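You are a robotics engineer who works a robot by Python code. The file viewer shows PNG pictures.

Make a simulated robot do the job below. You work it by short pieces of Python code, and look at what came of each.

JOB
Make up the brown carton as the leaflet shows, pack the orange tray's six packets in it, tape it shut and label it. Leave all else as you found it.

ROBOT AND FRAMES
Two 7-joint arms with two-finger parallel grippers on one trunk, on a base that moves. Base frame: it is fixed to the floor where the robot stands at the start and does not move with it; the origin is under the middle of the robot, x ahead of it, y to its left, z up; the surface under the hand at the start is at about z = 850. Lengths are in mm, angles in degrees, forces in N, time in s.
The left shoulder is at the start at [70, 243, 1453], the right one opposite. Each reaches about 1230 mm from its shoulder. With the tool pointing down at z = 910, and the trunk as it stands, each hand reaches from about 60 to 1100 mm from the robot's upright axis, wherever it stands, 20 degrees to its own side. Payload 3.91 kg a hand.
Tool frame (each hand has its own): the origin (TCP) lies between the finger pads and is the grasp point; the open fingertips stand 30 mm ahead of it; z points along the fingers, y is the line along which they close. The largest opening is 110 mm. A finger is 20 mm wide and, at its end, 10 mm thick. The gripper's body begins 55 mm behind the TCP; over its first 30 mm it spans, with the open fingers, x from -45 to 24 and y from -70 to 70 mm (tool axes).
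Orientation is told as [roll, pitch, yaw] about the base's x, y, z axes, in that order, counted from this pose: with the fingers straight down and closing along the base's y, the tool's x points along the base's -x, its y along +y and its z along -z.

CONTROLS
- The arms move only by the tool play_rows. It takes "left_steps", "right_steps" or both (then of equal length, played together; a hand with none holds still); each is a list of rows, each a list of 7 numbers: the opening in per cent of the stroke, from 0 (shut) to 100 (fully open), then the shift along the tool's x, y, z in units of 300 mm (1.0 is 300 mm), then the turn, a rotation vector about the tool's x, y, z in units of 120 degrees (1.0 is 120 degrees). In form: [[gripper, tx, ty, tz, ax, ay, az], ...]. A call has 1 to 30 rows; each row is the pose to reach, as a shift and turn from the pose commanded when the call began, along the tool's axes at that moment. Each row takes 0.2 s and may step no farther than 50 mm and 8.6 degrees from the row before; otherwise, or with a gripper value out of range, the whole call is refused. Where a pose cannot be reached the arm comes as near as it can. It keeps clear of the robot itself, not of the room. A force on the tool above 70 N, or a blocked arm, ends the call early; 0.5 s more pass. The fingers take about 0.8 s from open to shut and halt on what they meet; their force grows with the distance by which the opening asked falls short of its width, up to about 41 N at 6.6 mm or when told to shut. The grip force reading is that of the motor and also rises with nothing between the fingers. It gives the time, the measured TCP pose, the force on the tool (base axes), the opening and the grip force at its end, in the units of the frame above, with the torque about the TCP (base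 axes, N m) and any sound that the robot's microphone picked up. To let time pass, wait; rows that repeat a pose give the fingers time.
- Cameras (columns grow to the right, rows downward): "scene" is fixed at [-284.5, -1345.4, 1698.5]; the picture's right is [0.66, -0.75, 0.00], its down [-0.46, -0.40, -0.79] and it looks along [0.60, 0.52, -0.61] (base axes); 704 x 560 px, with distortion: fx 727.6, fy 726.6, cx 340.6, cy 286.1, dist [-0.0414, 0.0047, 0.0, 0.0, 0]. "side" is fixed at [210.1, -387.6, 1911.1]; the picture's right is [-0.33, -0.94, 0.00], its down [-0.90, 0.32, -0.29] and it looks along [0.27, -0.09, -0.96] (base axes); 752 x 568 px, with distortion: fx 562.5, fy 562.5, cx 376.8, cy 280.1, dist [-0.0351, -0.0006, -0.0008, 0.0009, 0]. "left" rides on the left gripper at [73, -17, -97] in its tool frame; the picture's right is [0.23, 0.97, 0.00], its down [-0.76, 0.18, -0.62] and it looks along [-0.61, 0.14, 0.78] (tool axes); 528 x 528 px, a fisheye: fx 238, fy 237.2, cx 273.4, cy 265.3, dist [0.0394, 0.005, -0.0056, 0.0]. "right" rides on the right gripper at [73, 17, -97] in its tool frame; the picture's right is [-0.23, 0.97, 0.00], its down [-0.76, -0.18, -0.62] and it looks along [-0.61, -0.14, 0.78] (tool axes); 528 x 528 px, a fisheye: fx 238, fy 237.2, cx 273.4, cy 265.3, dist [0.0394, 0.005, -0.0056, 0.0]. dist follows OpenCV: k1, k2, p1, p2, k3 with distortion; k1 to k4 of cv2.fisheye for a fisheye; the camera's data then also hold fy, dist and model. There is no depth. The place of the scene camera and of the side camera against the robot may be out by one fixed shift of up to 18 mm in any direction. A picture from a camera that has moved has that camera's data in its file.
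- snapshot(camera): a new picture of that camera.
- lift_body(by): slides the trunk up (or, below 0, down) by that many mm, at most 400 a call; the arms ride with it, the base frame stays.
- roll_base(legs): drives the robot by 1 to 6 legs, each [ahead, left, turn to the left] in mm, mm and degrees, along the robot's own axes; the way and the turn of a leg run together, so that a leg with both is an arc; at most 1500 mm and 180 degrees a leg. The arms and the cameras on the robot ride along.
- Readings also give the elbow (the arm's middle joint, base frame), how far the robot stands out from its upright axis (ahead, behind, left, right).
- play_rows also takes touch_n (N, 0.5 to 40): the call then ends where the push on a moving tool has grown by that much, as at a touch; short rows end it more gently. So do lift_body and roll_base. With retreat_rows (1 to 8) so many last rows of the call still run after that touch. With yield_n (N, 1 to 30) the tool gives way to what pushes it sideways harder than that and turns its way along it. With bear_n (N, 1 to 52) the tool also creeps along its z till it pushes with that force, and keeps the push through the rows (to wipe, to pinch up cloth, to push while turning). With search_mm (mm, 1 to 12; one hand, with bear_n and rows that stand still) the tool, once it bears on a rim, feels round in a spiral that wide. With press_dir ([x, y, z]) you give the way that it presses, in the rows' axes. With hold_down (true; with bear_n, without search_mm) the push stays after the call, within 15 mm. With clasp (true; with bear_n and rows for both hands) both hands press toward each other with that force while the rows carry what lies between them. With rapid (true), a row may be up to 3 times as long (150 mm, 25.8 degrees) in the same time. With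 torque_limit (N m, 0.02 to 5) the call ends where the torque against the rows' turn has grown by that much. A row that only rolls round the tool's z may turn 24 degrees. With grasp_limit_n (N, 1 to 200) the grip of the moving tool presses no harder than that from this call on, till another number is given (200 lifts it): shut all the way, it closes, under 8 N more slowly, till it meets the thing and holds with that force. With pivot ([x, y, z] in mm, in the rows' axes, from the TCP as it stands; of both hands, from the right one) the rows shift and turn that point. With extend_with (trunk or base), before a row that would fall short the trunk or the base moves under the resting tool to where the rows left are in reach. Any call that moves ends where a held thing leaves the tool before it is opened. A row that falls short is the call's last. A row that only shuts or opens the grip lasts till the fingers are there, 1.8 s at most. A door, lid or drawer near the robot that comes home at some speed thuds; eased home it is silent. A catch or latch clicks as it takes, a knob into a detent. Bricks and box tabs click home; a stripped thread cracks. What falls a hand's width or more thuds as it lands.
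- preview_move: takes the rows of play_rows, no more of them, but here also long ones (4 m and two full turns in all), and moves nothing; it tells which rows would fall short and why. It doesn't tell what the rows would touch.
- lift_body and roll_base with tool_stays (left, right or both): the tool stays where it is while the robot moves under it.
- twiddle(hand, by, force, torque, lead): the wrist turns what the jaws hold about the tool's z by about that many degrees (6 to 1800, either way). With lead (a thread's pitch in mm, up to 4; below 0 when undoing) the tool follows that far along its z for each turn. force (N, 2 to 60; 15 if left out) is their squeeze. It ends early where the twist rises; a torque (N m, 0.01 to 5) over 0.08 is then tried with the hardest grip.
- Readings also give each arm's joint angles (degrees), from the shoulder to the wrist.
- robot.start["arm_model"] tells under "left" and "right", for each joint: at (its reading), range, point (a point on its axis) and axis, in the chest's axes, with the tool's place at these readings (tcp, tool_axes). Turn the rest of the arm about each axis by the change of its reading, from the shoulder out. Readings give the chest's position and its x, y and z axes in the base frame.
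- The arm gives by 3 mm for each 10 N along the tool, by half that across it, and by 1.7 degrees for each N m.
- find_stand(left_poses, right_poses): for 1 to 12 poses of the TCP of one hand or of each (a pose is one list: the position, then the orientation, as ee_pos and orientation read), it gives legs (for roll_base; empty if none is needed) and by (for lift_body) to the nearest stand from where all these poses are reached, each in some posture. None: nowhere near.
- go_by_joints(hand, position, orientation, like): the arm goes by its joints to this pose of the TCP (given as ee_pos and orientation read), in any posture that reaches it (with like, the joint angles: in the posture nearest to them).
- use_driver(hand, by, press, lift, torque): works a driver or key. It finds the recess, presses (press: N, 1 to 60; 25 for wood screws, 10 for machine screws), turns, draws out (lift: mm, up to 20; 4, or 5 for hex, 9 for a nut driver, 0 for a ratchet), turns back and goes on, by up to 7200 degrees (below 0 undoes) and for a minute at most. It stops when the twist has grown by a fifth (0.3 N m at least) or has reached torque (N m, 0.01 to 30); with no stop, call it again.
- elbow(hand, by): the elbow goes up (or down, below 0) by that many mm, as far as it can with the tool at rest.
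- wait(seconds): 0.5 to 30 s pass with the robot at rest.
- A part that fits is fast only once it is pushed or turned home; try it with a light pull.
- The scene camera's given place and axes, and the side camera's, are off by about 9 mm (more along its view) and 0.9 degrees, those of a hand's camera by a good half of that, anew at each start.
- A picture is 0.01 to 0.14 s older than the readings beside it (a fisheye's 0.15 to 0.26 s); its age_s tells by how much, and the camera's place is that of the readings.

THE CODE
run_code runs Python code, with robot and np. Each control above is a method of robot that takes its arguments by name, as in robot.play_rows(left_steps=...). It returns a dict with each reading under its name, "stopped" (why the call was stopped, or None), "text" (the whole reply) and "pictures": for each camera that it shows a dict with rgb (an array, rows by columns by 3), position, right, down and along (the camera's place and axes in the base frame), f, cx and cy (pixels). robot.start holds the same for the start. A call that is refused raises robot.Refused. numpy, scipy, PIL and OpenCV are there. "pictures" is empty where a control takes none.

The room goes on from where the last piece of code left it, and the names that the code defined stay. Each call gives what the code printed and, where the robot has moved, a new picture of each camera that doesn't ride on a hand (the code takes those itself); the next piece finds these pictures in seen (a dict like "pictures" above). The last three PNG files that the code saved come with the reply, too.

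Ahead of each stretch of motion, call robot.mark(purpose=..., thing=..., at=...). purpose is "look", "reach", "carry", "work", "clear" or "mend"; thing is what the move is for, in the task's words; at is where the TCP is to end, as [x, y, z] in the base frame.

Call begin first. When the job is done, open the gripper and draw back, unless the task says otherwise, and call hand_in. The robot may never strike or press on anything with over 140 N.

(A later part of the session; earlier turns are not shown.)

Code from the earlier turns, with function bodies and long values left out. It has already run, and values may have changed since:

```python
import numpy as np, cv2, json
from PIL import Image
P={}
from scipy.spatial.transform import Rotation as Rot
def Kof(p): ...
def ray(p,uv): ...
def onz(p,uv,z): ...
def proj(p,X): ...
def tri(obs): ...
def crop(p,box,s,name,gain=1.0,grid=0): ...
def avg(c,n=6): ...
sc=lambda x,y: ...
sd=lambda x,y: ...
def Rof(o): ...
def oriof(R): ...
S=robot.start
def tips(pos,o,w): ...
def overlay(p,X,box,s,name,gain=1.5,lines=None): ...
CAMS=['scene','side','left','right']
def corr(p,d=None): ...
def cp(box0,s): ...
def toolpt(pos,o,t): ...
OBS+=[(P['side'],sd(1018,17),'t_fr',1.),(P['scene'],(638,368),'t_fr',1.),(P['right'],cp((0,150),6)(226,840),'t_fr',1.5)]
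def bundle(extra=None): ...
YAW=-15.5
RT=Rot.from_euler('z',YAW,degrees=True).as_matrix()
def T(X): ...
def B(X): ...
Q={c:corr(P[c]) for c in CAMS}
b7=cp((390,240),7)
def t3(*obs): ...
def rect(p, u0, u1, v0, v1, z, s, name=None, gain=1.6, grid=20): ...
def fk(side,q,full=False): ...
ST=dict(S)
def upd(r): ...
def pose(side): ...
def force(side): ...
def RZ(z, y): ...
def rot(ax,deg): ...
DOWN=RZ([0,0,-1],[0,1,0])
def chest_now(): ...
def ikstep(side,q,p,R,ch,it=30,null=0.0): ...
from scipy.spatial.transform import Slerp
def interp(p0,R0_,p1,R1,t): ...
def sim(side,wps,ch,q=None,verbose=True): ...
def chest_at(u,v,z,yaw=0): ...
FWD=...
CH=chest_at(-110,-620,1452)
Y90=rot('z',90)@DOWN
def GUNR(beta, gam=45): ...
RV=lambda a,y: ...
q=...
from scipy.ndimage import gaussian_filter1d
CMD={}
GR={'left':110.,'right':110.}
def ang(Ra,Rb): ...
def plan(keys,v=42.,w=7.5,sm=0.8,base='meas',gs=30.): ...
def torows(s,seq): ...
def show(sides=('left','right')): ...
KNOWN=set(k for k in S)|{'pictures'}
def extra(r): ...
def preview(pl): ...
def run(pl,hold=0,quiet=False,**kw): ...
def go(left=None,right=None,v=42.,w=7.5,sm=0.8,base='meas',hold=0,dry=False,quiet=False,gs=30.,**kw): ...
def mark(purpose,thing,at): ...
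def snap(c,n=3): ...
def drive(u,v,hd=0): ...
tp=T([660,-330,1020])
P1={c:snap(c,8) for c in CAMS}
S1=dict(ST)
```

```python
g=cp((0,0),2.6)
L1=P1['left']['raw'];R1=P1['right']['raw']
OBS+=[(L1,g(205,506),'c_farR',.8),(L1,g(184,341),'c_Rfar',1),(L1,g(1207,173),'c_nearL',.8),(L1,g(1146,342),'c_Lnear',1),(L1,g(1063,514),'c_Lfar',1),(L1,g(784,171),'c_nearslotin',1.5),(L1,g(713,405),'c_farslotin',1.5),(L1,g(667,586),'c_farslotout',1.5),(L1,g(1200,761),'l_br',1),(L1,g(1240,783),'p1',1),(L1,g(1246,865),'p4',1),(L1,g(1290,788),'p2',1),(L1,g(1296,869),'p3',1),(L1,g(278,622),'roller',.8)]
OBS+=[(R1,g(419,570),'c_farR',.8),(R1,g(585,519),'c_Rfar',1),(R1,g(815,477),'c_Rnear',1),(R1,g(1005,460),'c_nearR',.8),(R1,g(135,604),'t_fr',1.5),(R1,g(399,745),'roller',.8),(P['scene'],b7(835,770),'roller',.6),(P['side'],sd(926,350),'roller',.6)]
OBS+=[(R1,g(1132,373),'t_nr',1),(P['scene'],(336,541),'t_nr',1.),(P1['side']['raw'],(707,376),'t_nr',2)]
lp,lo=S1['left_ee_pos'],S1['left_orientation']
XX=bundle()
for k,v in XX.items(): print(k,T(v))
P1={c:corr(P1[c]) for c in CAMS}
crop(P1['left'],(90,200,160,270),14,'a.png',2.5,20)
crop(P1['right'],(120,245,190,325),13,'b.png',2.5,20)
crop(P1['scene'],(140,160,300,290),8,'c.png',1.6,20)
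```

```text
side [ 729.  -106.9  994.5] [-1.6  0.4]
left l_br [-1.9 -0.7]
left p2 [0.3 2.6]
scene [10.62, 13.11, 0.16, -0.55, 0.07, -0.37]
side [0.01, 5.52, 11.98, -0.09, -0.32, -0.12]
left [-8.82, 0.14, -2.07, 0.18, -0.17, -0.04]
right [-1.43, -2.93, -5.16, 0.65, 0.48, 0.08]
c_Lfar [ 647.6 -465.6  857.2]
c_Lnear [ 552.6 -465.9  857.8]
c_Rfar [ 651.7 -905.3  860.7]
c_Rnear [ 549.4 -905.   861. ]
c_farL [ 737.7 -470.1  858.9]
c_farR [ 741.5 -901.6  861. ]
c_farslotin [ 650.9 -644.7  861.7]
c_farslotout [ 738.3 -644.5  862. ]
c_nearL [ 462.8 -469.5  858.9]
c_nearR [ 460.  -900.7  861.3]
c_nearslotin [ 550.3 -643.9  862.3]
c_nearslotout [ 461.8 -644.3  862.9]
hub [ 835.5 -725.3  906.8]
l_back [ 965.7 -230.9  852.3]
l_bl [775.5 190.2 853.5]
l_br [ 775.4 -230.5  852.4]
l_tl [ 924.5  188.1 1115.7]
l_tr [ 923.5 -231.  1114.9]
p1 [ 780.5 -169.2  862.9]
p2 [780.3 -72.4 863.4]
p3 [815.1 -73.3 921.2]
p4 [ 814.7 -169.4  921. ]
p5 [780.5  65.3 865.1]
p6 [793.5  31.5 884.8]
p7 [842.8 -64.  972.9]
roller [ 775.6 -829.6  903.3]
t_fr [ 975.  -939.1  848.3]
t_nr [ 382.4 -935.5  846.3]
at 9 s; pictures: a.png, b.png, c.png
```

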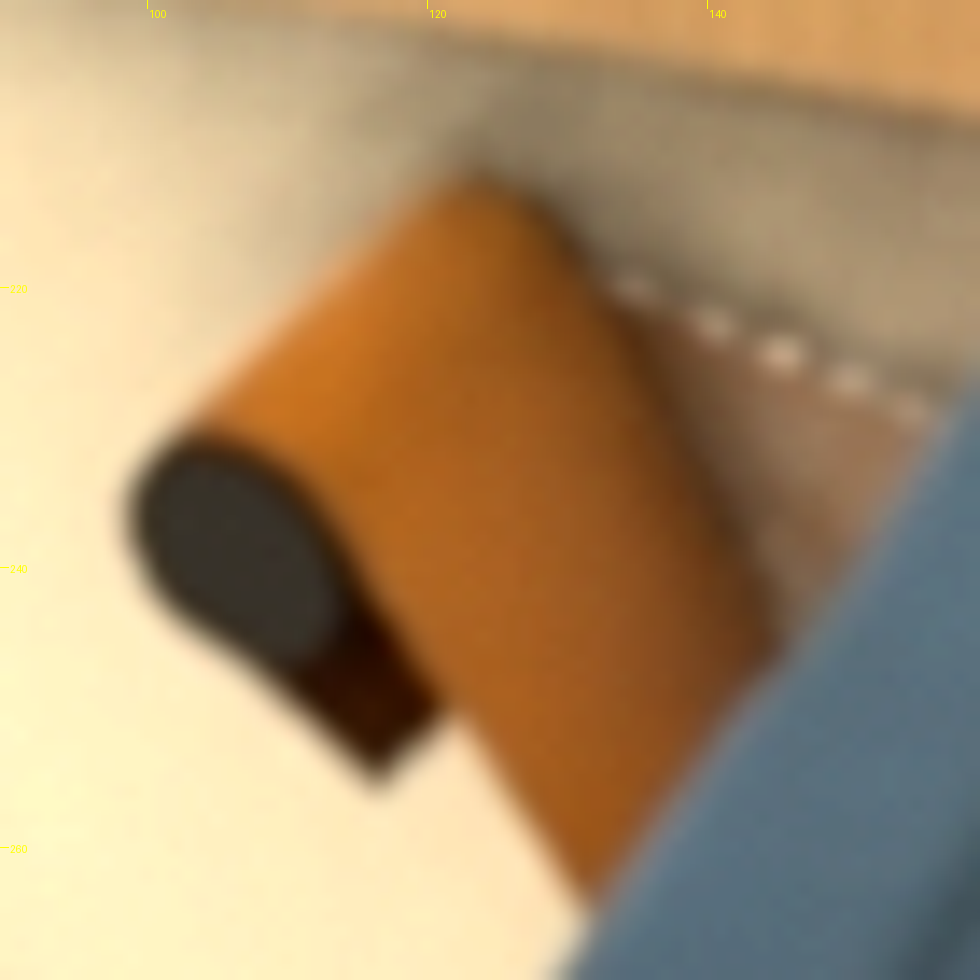

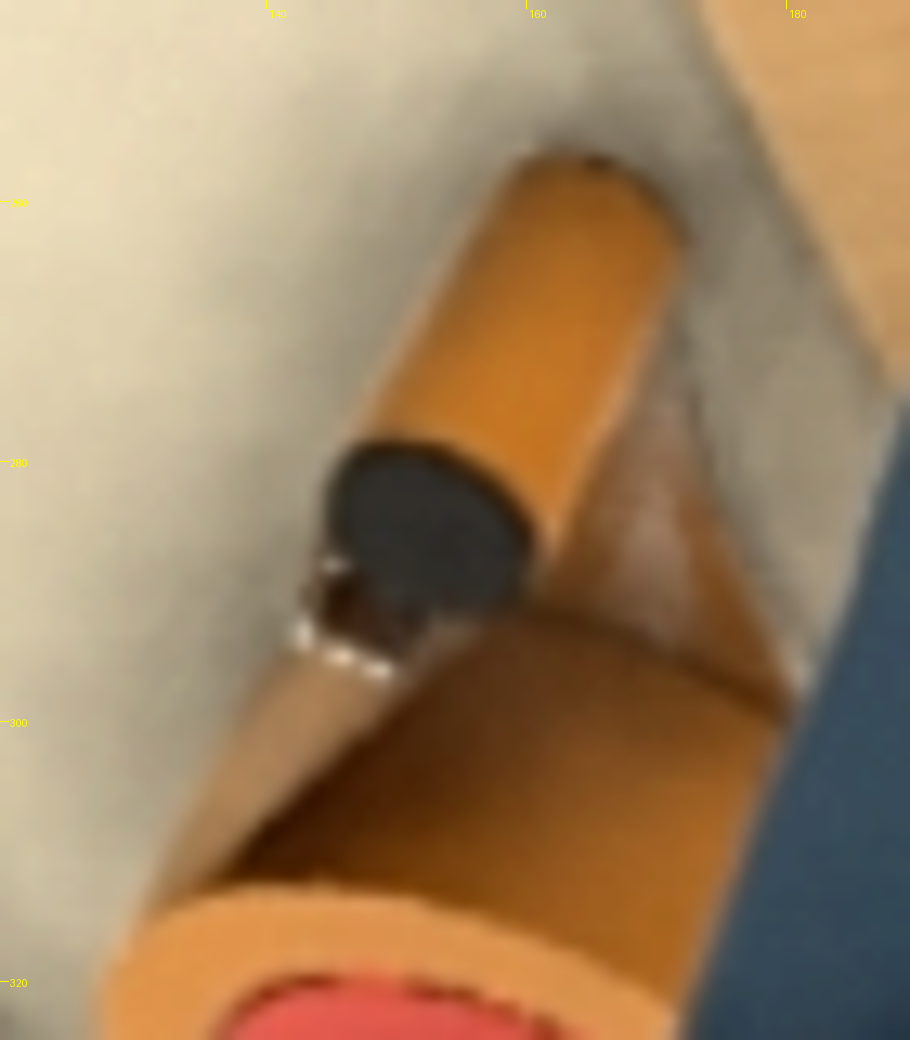

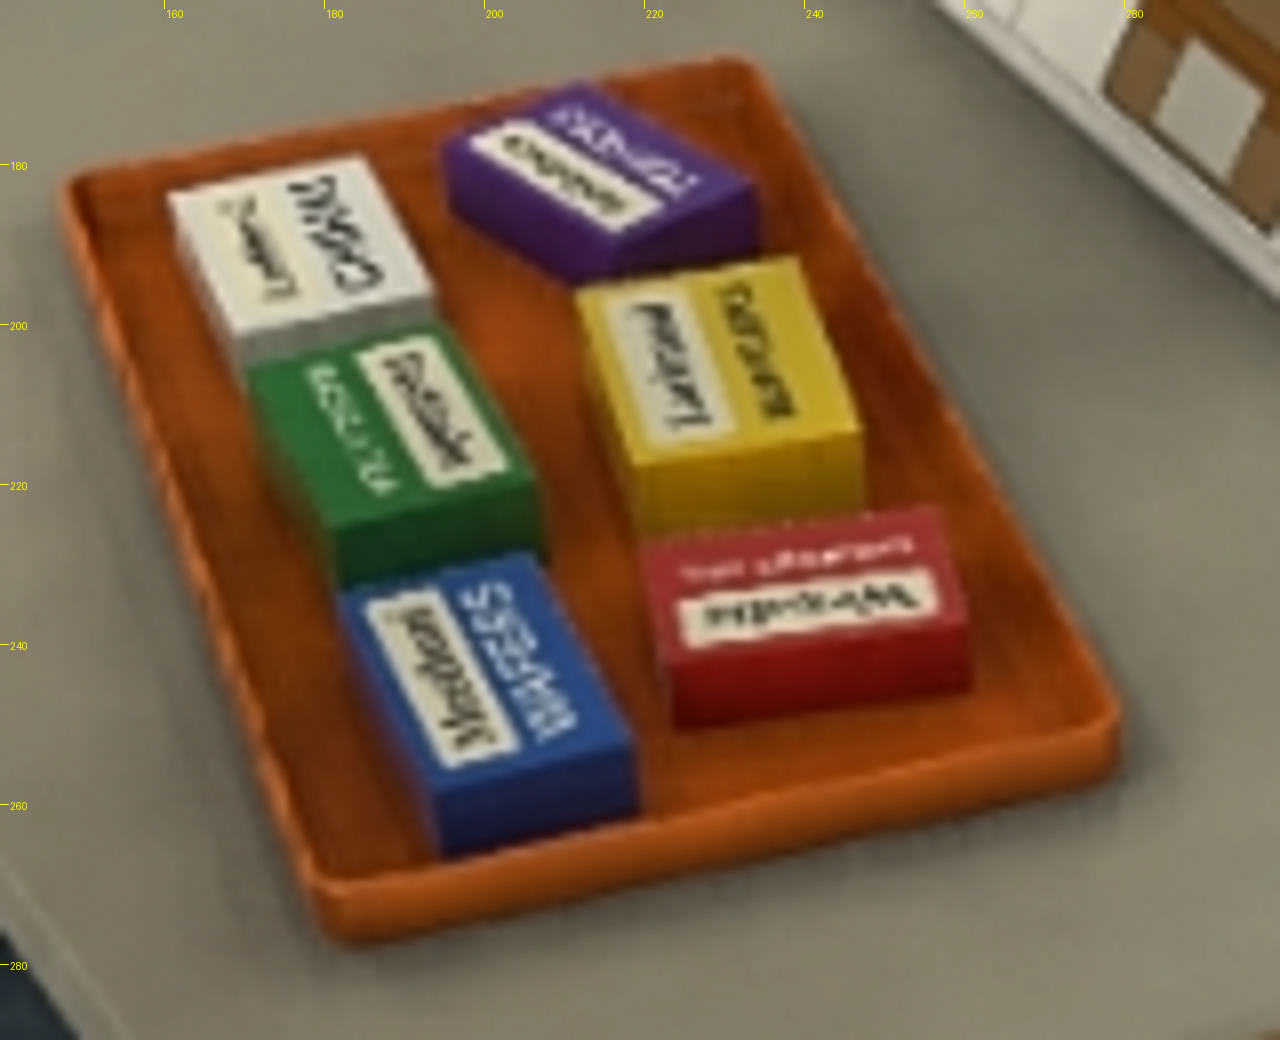

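```python
ims=[rect(p,750,830,-860,-780,903.3,8,None,2.6,10) for p in (P1['right'],P1['left'],corr(P['scene']),corr(P['side']))]
W=Image.new('RGB',(1280,1280))
for i,im in enumerate(ims): W.paste(im,((i%2)*640,(i//2)*640))
W.save('a.png')
```

```text
at 9 s; pictures: a.png
```

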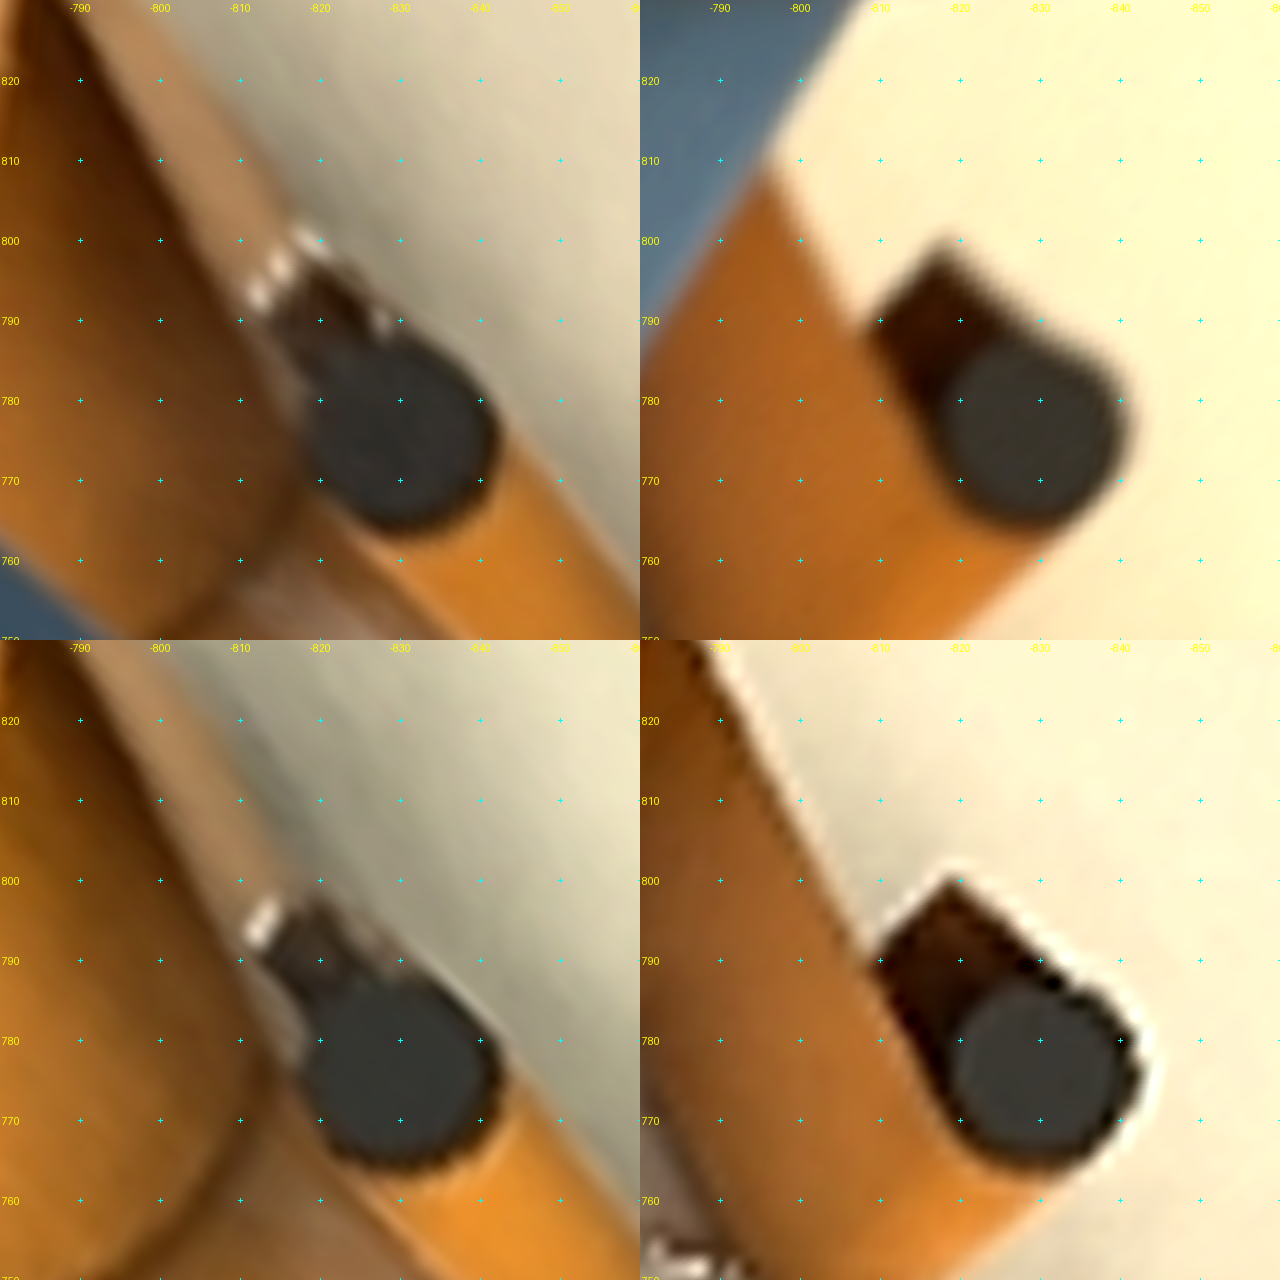

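```python
RL=rot('u',-50)@Y90
mark('reach','brown carton',(600,-439,878))
kl=[((602,-445,960),RL,60),((600,-439,887),RL,60)]; kr=[((600,-922,950),Y90,60),((600,-922,890),Y90,60)]
go(kl,kr,dry=True)
go(kl,kr)
go(left=[((600,-439,870),RL,60)],v=3,sm=0,touch_n=3)
p,R=pose('left'); print('lowest',min((p+R@np.array([x,0,30]))[2] for x in(-10,10)))
```

```text
preview 18 rows: every row is in reach
  > left joints allow a turn about the tool's z of: [280.0, -100.0]
  > right joints allow a turn about the tool's z of: [280.0, -130.0]
t 13.3 rows 18
 left  p[ 600.7 -438.1  887.5] z[0.0, -0.76, -0.65] y[-1.0, -0.0, -0.0] F[ 0.9 -0.2  0.3] M[-0.02, -0.01, -0.02] w60.2 gf0.0 dcmd[0.7 0.9 0.5] 0.4 q[ 41  49 -73  97 105 -44 110] el[ 245   31 1174]
 right p[ 598.7 -921.4  889.2] z[-0.0, -0.0, -1.0] y[-1.0, -0.01, 0.0] F[-0.6 -0.1  0.1] M[-0.01, 0.01, -0.01] w59.8 gf0.0 dcmd[-1.3  0.6 -0.8] 0.3 q[ 25  48 -45 104  51 -88 -49] el[  195 -1225  1121]
  > left joints allow a turn about the tool's z of: [280.0, -100.0]
  > stopped in row 6 (left hand): the force on the tool changed by as much as was asked; the commanded pose now lies on the row's line, as far along as the tool got
STOPPED: stopped in row 6 (left hand): the force on the tool changed by as much as was asked; the commanded pose now lies on the row's line, as far along as the tool got
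t 14.9 rows 6
 left  p[ 599.4 -440.1  877.1] z[0.0, -0.76, -0.64] y[-1.0, -0.0, -0.0] F[ 0.2  0.3 -0.5] M[-0.02, -0.04, 0.02] w60.2 gf0.2 dcmd[ 0.   0.  -0.1] 0.0 q[ 41  49 -72  96 105 -44 109] el[ 245   26 1169]
lowest 850.1271948246214
at 15 s; pictures: scene, side
```

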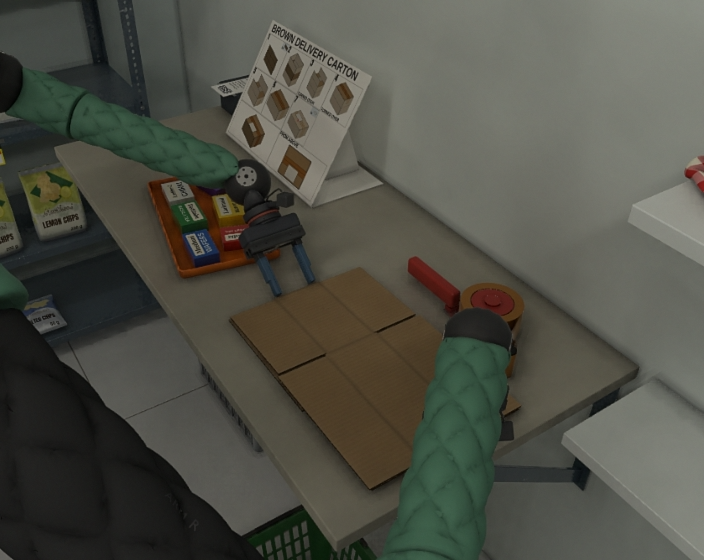

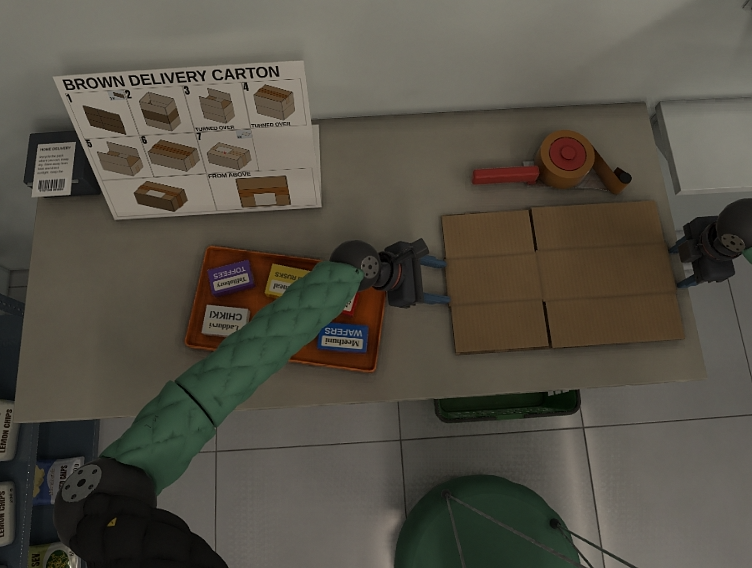

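```python
mark('work','brown carton',(600,-900,882))
go(right=[((600,-919,882),Y90,60),((600,-900,882),Y90,60)],v=4,sm=0.5,touch_n=6)
show(('left',))
pl=snap('left');pr=snap('right')
crop(pl,(60,60,480,360),2.5,'a.png',1.5,20);crop(pr,(60,60,480,360),2.5,'b.png',1.5,20)
```

```text
> right joints allow a turn about the tool's z of: [270.0, -130.0]
  > stopped in row 8 (right hand): the force on the tool changed by as much as was asked; the commanded pose now lies on the row's line, as far along as the tool got
STOPPED: stopped in row 8 (right hand): the force on the tool changed by as much as was asked; the commanded pose now lies on the row's line, as far along as the tool got
t 17.0 rows 9
 right p[ 599.5 -908.8  882.4] z[-0.0, -0.0, -1.0] y[-1.0, -0.01, 0.0] F[-0.1 -0.   0.5] M[-0.02, -0.01, -0.01] w59.8 gf0.1 dcmd[-0.  -0.   0.1] 0.0 q[ 25  47 -45 104  50 -88 -49] el[  197 -1215  1112]
 left  p[ 599.2 -437.8  878.7] z[0.0, -0.77, -0.64] y[-1.0, -0.0, 0.0] F[0.1 1.7 1.9] M[-0.02, -0.01, 0.05] w60.2 gf0.0 dcmd[-0.2  2.4  1.5] 0.4 q[ 40  49 -72  96 106 -44 108] el[ 242   29 1169]
at 17 s; pictures: scene, side, a.png, b.png
```

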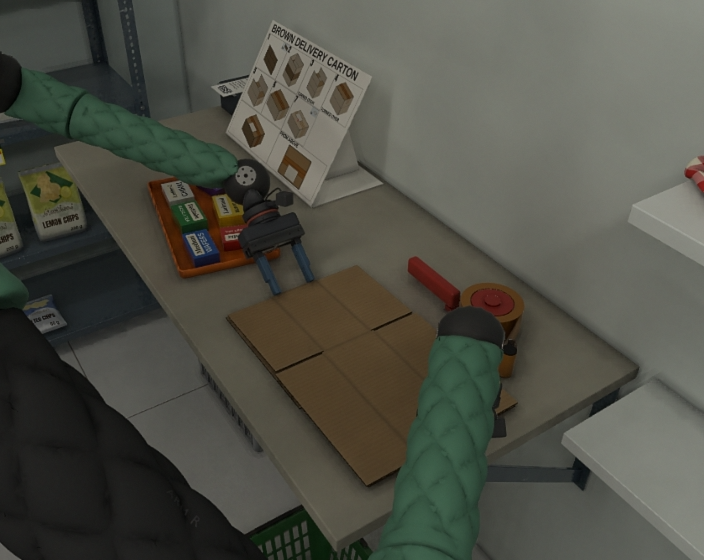

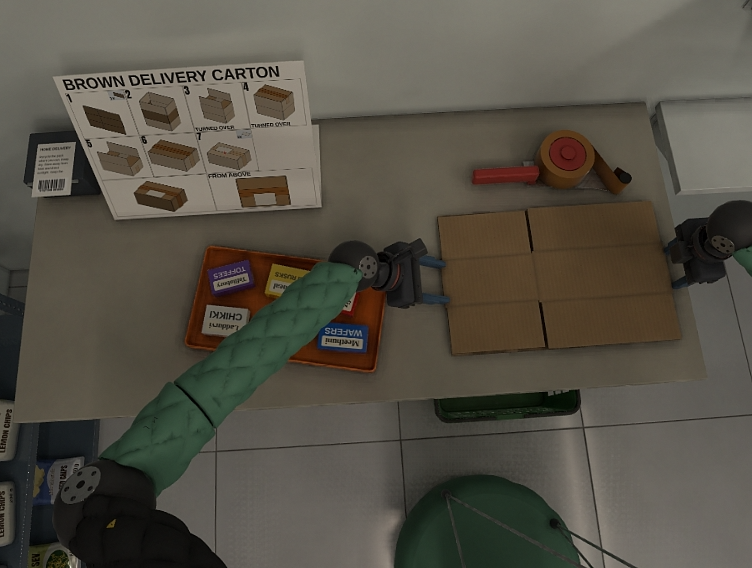

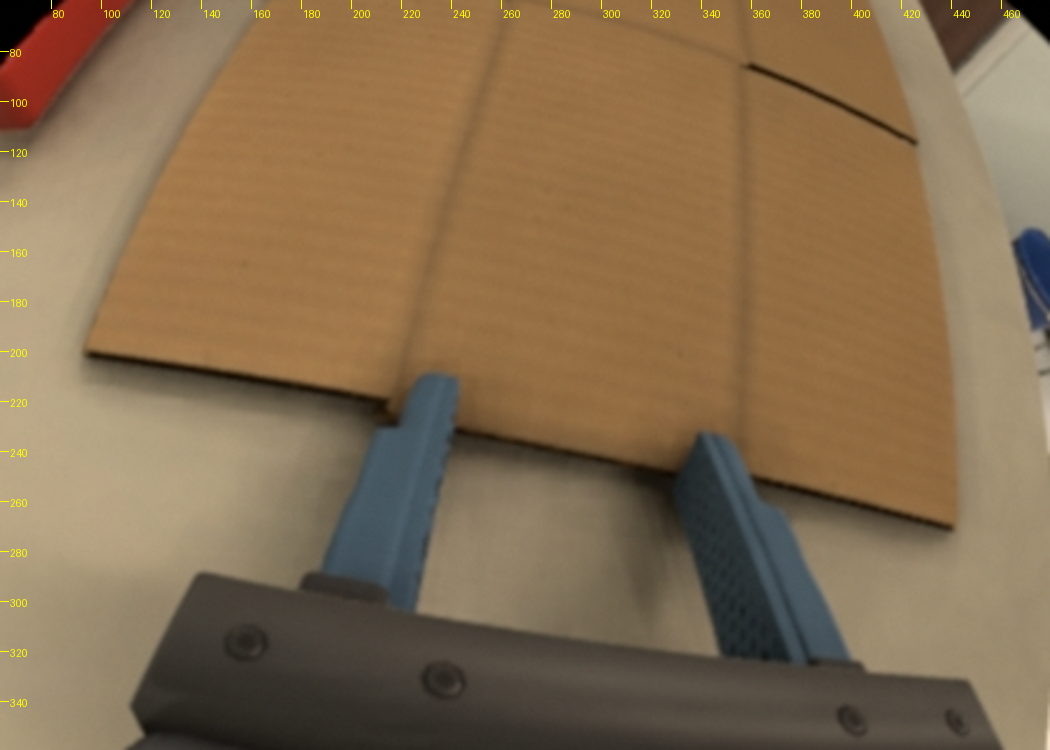

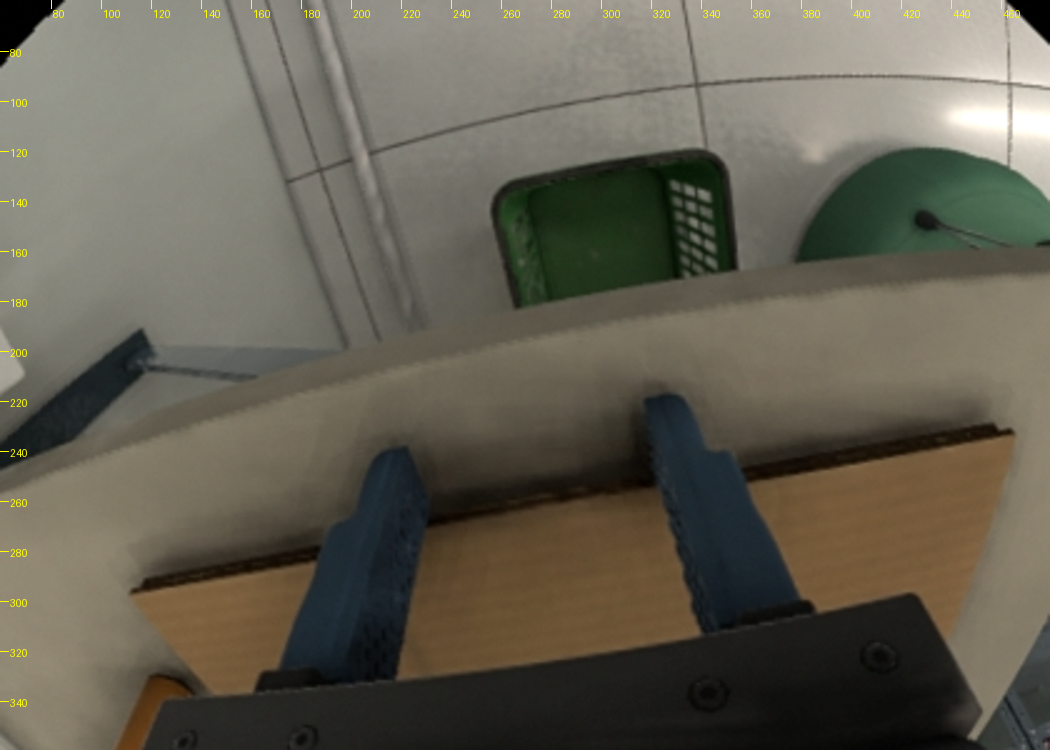

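```python
mark('work','brown carton',(600,-897,905))
go(right=[((600,-904,883),Y90,60),((600,-900,892),Y90,60),((600,-897,905),Y90,60)],v=4,sm=0.5,touch_n=30,hold=2)
show(('left',))
crop(snap('scene'),(200,160,560,500),3,'a.png',1.5,20)
```

```text
> left_mean force: [4.09, 13.06, 2.76]
  > right_mean force: [-3.93, -13.33, 0.12]
  > right joints allow a turn about the tool's z of: [270.0, -130.0]
t 19.6 rows 11
 right p[ 599.4 -902.1  903.2] z[-0.0, -0.01, -1.0] y[-1.0, 0.0, 0.0] F[ -0.7 -13.1   0.5] M[-0.34, 0.03, 0.26] w60.1 gf0.0 dcmd[-0.6 -5.1 -1.8] 0.8 q[ 26  47 -45 106  50 -91 -47] el[  205 -1219  1118]
 left  p[ 600.  -431.5  878.3] z[0.0, -0.76, -0.65] y[-1.0, -0.0, 0.0] F[ 1.2 13.8  1.5] M[0.26, -0.0, -0.03] w60.2 gf0.1 dcmd[0.7 8.6 1.1] 0.2 q[ 41  49 -72  96 105 -44 108] el[ 239   29 1171]
at 20 s; pictures: scene, side, a.png
```

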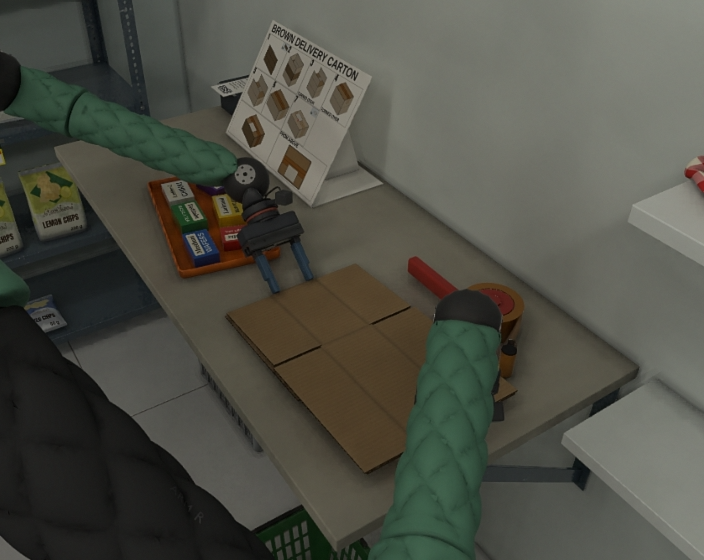

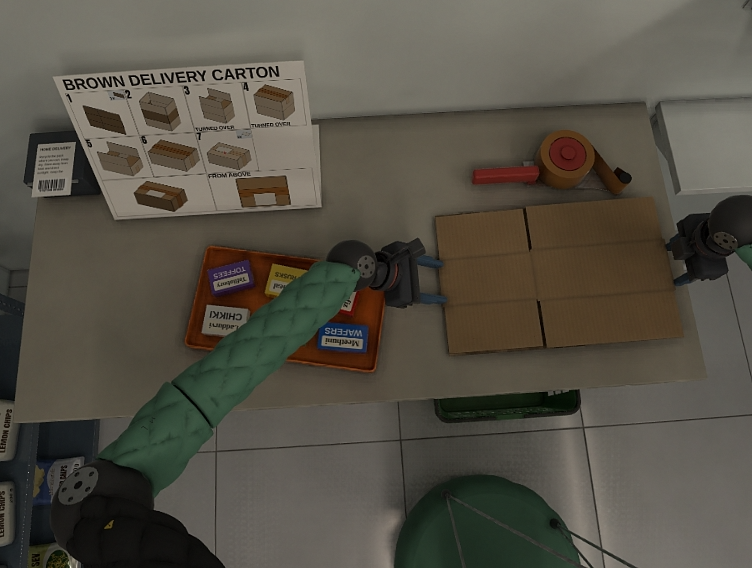

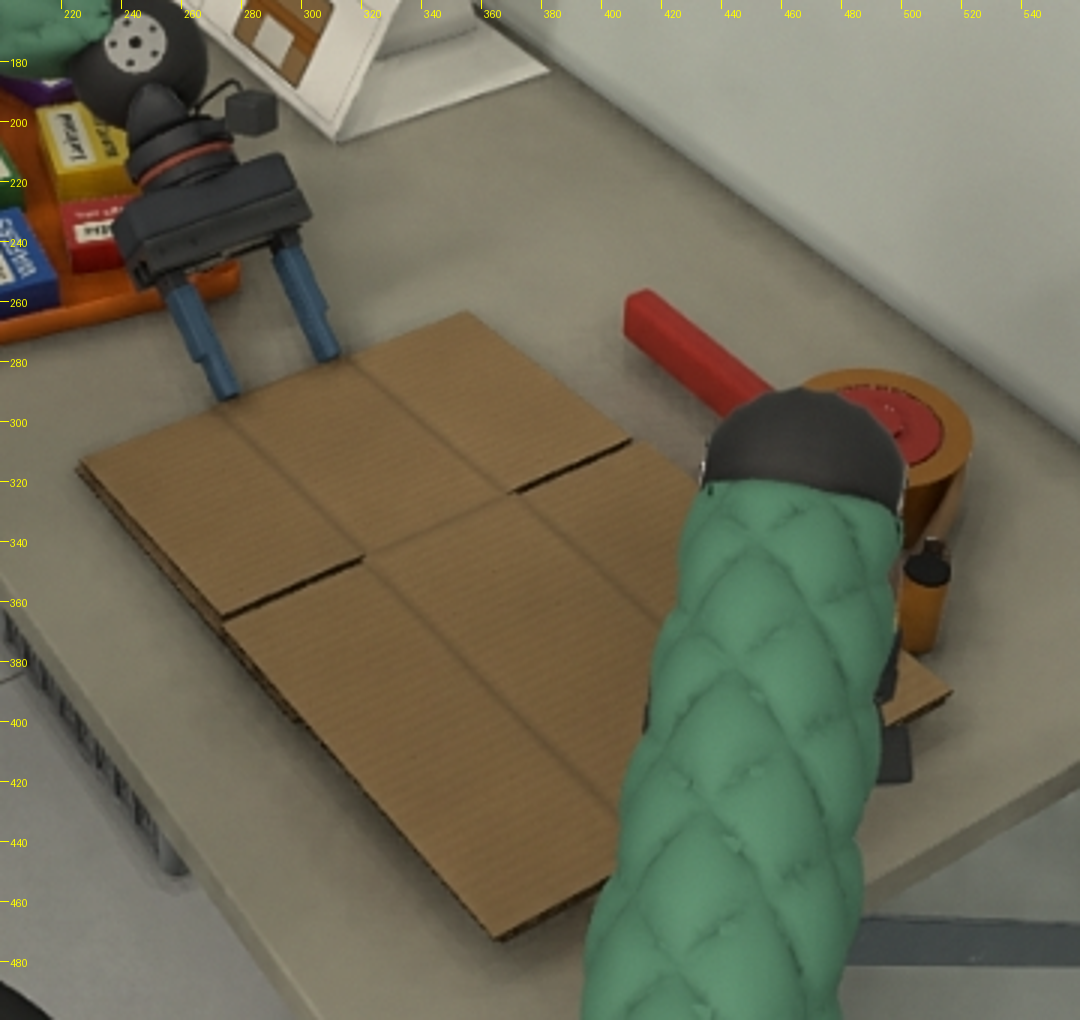

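```python
mark('work','brown carton',(600,-885,935))
pl_,_=CMD['left']
go(left=[(pl_+[0,-8,0],None,60)],right=[((600,-886,930),Y90,60)],v=4,sm=0.5,touch_n=25,hold=2,base='cmd')
crop(snap('scene'),(200,160,560,500),3,'a.png',1.5,20)
```

```text
> left_mean force: [9.23, 31.67, 2.35]
  > right_mean force: [-10.33, -32.88, 2.99]
  > left joints allow a turn about the tool's z of: [280.0, -100.0]
  > right joints allow a turn about the tool's z of: [250.0, -130.0]
t 21.9 rows 11
 left  p[ 599.9 -433.2  878.5] z[0.0, -0.75, -0.66] y[-1.0, -0.0, 0.0] F[ 0.  34.4  2.8] M[0.72, 0.01, -0.06] w60.2 gf0.0 dcmd[ 0.5 14.9  1.3] 1.2 q[ 41  49 -73  96 104 -44 110] el[ 245   29 1173]
 right p[ 601.1 -898.   929.6] z[0.0, -0.03, -1.0] y[-1.0, -0.0, 0.0] F[ -0.8 -33.5   3.4] M[-0.82, 0.05, 0.5] w60.1 gf1.0 dcmd[  1.1 -12.   -0.4] 1.8 q[ 28  47 -45 107  50 -94 -46] el[  211 -1218  1124]
at 22 s; pictures: scene, side, a.png
```

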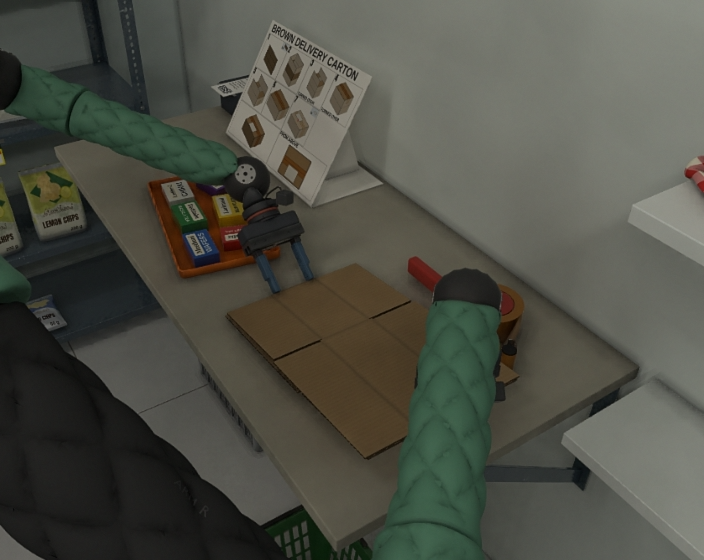

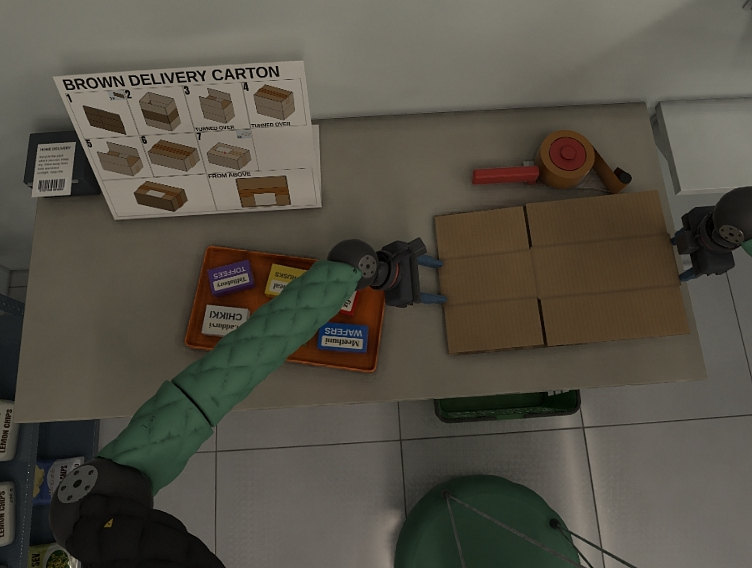

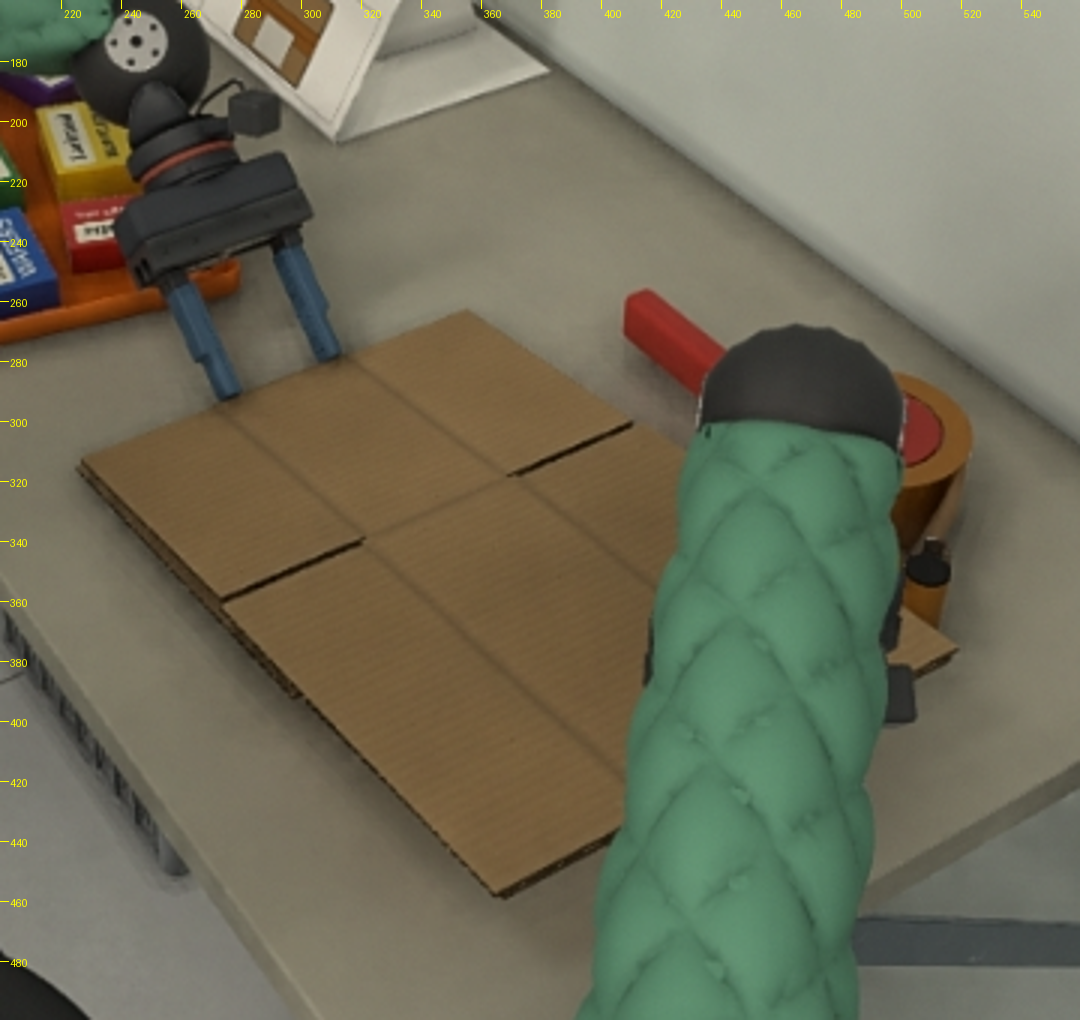

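```python
P2={c:snap(c,8) for c in CAMS}
crop(P2['scene'],(215,300,385,470),7,'a.png',1.8,20)
crop(P['scene'],(215,305,385,495),6.5,'b.png',1.8,20)
crop(P2['right'],(90,170,490,330),3.5,'c.png',2.2,20)
```

```text
at 22 s; pictures: a.png, b.png, c.png
```

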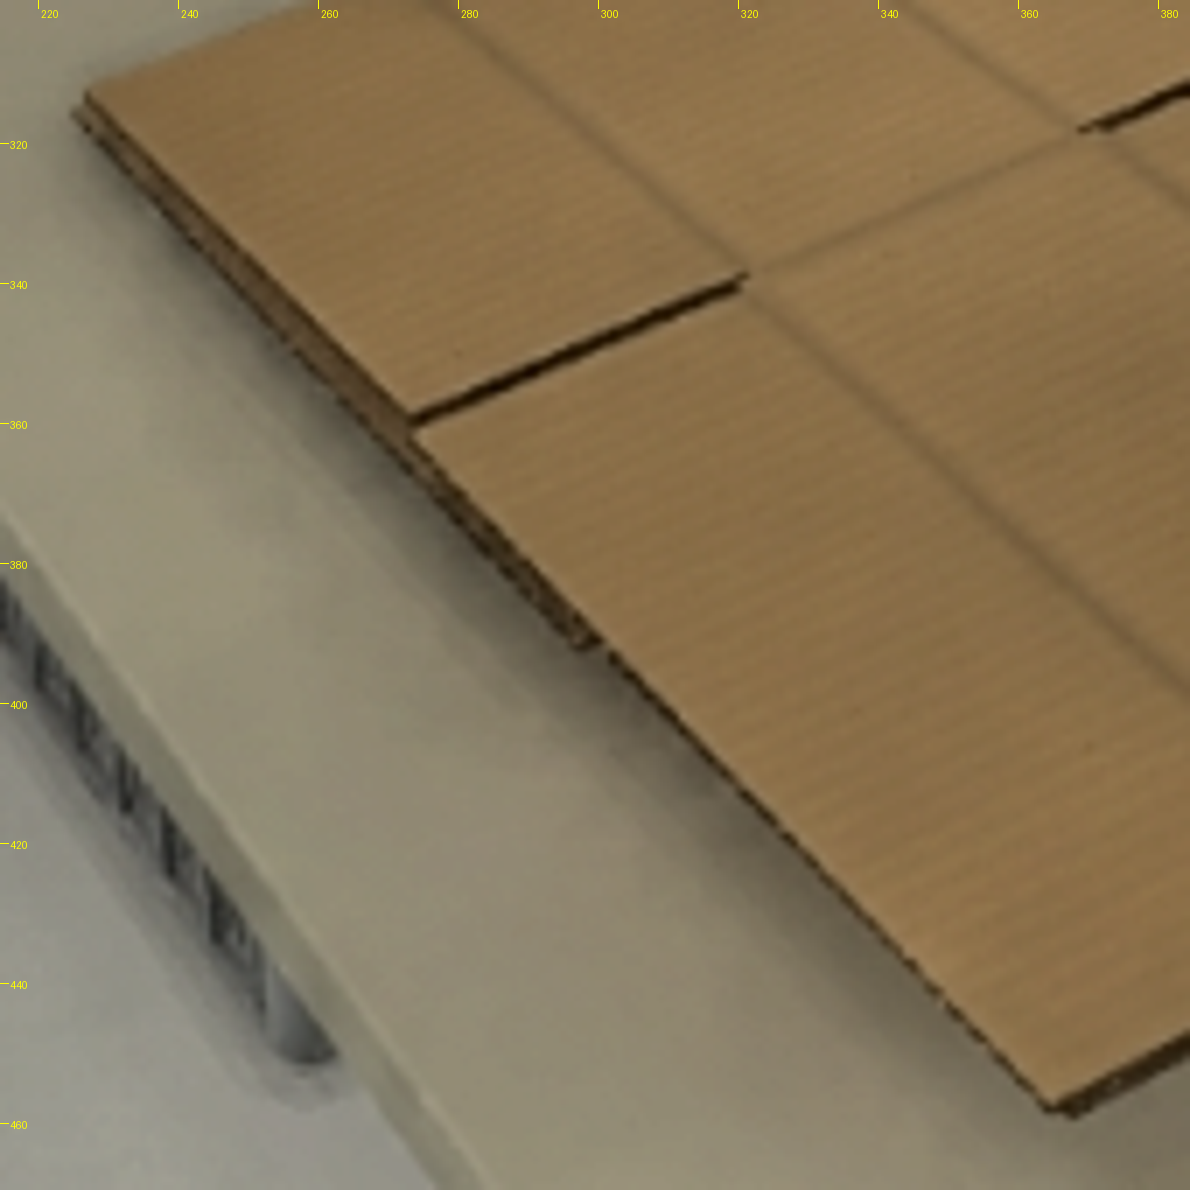

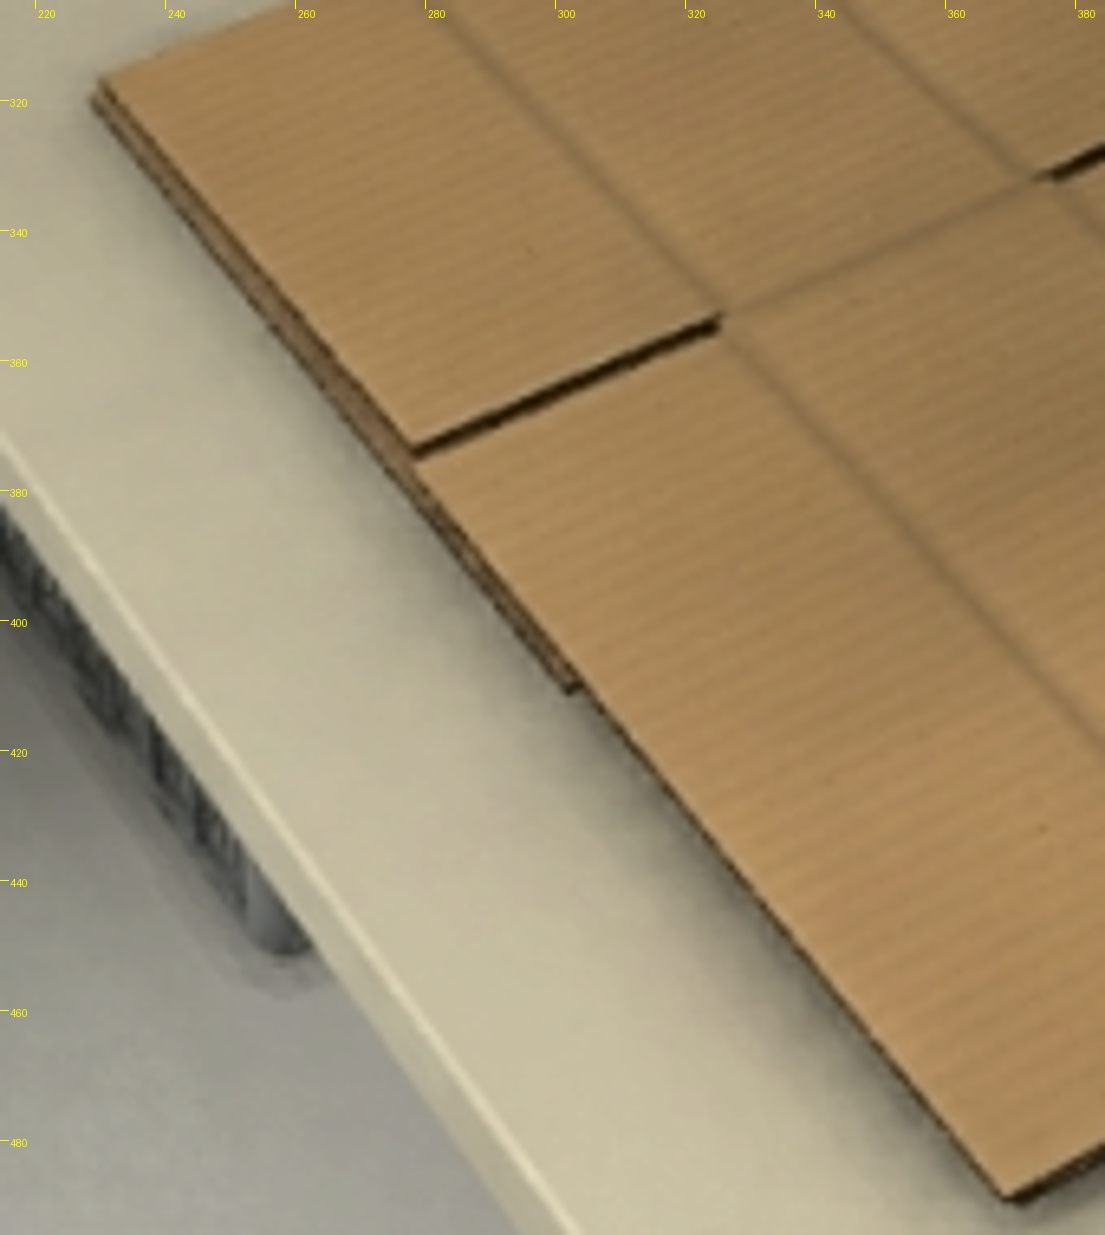

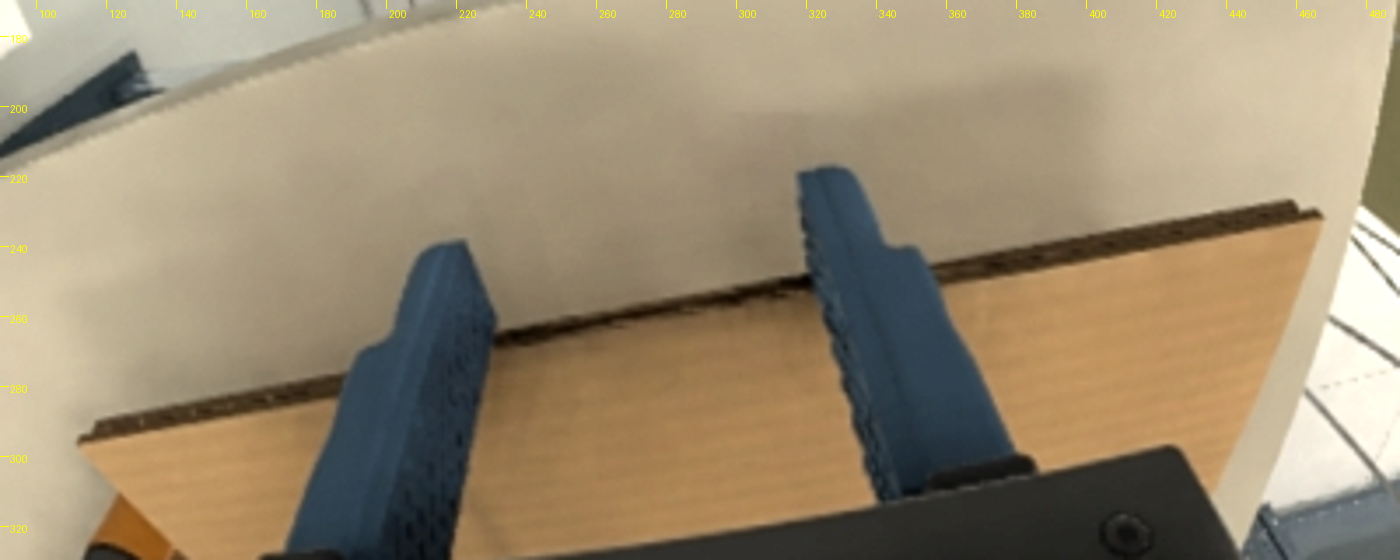

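```python
RH=rot('v',-40)@Y90
def tcp_from(pt,R,t): return np.array(pt,float)-R@np.array(t,float)
mark('mend','brown carton',(600,-906,884))
go(left=[((599,-442,877),RL,60),((599,-441,877),RL,60)],right=[((600,-899,905),Y90,60),((600,-906,884),Y90,60)],v=10,sm=0.5,base='cmd')
mark('reach','brown carton',tcp_from((440,-825,880),RH,(0,20,30)))
kl=[((599,-432,885),RL,60),((590,-445,950),RL,60),((480,-590,925),FWD(45),40)]
kr=[((600,-920,886),Y90,60),((580,-920,940),Y90,50),(tcp_from((440,-825,880),RH,(0,20,30)),RH,40)]
go(kl,kr,dry=True)
go(kl,kr,v=[15,35,42])
P3={c:snap(c,5) for c in CAMS}
crop(P3['right'],(60,40,480,340),3,'a.png',1.5,20);crop(P3['left'],(60,40,480,340),3,'b.png',1.5,20)
```

```text
> left joints allow a turn about the tool's z of: [280.0, -100.0]
  > right joints allow a turn about the tool's z of: [270.0, -130.0]
t 23.7 rows 7
 left  p[ 598.  -437.6  878. ] z[0.0, -0.77, -0.64] y[-1.0, -0.01, 0.0] F[0.8 4.8 1.7] M[0.03, -0.03, 0.12] w60.2 gf0.1 dcmd[-1.   3.4  1. ] 0.5 q[ 40  49 -72  96 105 -44 109] el[ 240   27 1168]
 right p[ 600.6 -907.8  883.6] z[0.0, -0.0, -1.0] y[-1.0, 0.0, -0.0] F[-0.2 -3.4 -1.3] M[-0.09, -0.02, 0.09] w60.1 gf0.1 dcmd[ 0.6 -1.8 -0.4] 0.2 q[ 25  47 -46 104  50 -88 -48] el[  201 -1220  1116]
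preview 21 rows: every row is in reach
  > left joints allow a turn about the tool's z of: [320.0, -150.0]
  > right joints allow a turn about the tool's z of: [160.0, -210.0]
t 29.0 rows 22
 left  p[ 479.2 -590.7  923.4] z[0.7, -0.01, -0.71] y[0.01, 1.0, -0.0] F[ 0.4  0.  -0.1] M[-0.04, 0.04, 0.02] w40.6 gf0.1 dcmd[-0.8 -0.7 -1.6] 0.6 q[  59   30 -110  122    3  -88  106] el[ 399 -109 1196]
 right p[ 435.3 -823.6  914.9] z[0.64, 0.0, -0.77] y[-0.77, 0.01, -0.64] F[-0.3  1.   0. ] M[0.01, -0.01, -0.01] w41.2 gf0.1 dcmd[-0.7  1.4 -0.9] 0.4 q[  2  52 -49 132  -4 -72 -22] el[   50 -1253  1100]
at 29 s; pictures: scene, side, a.png, b.png
```

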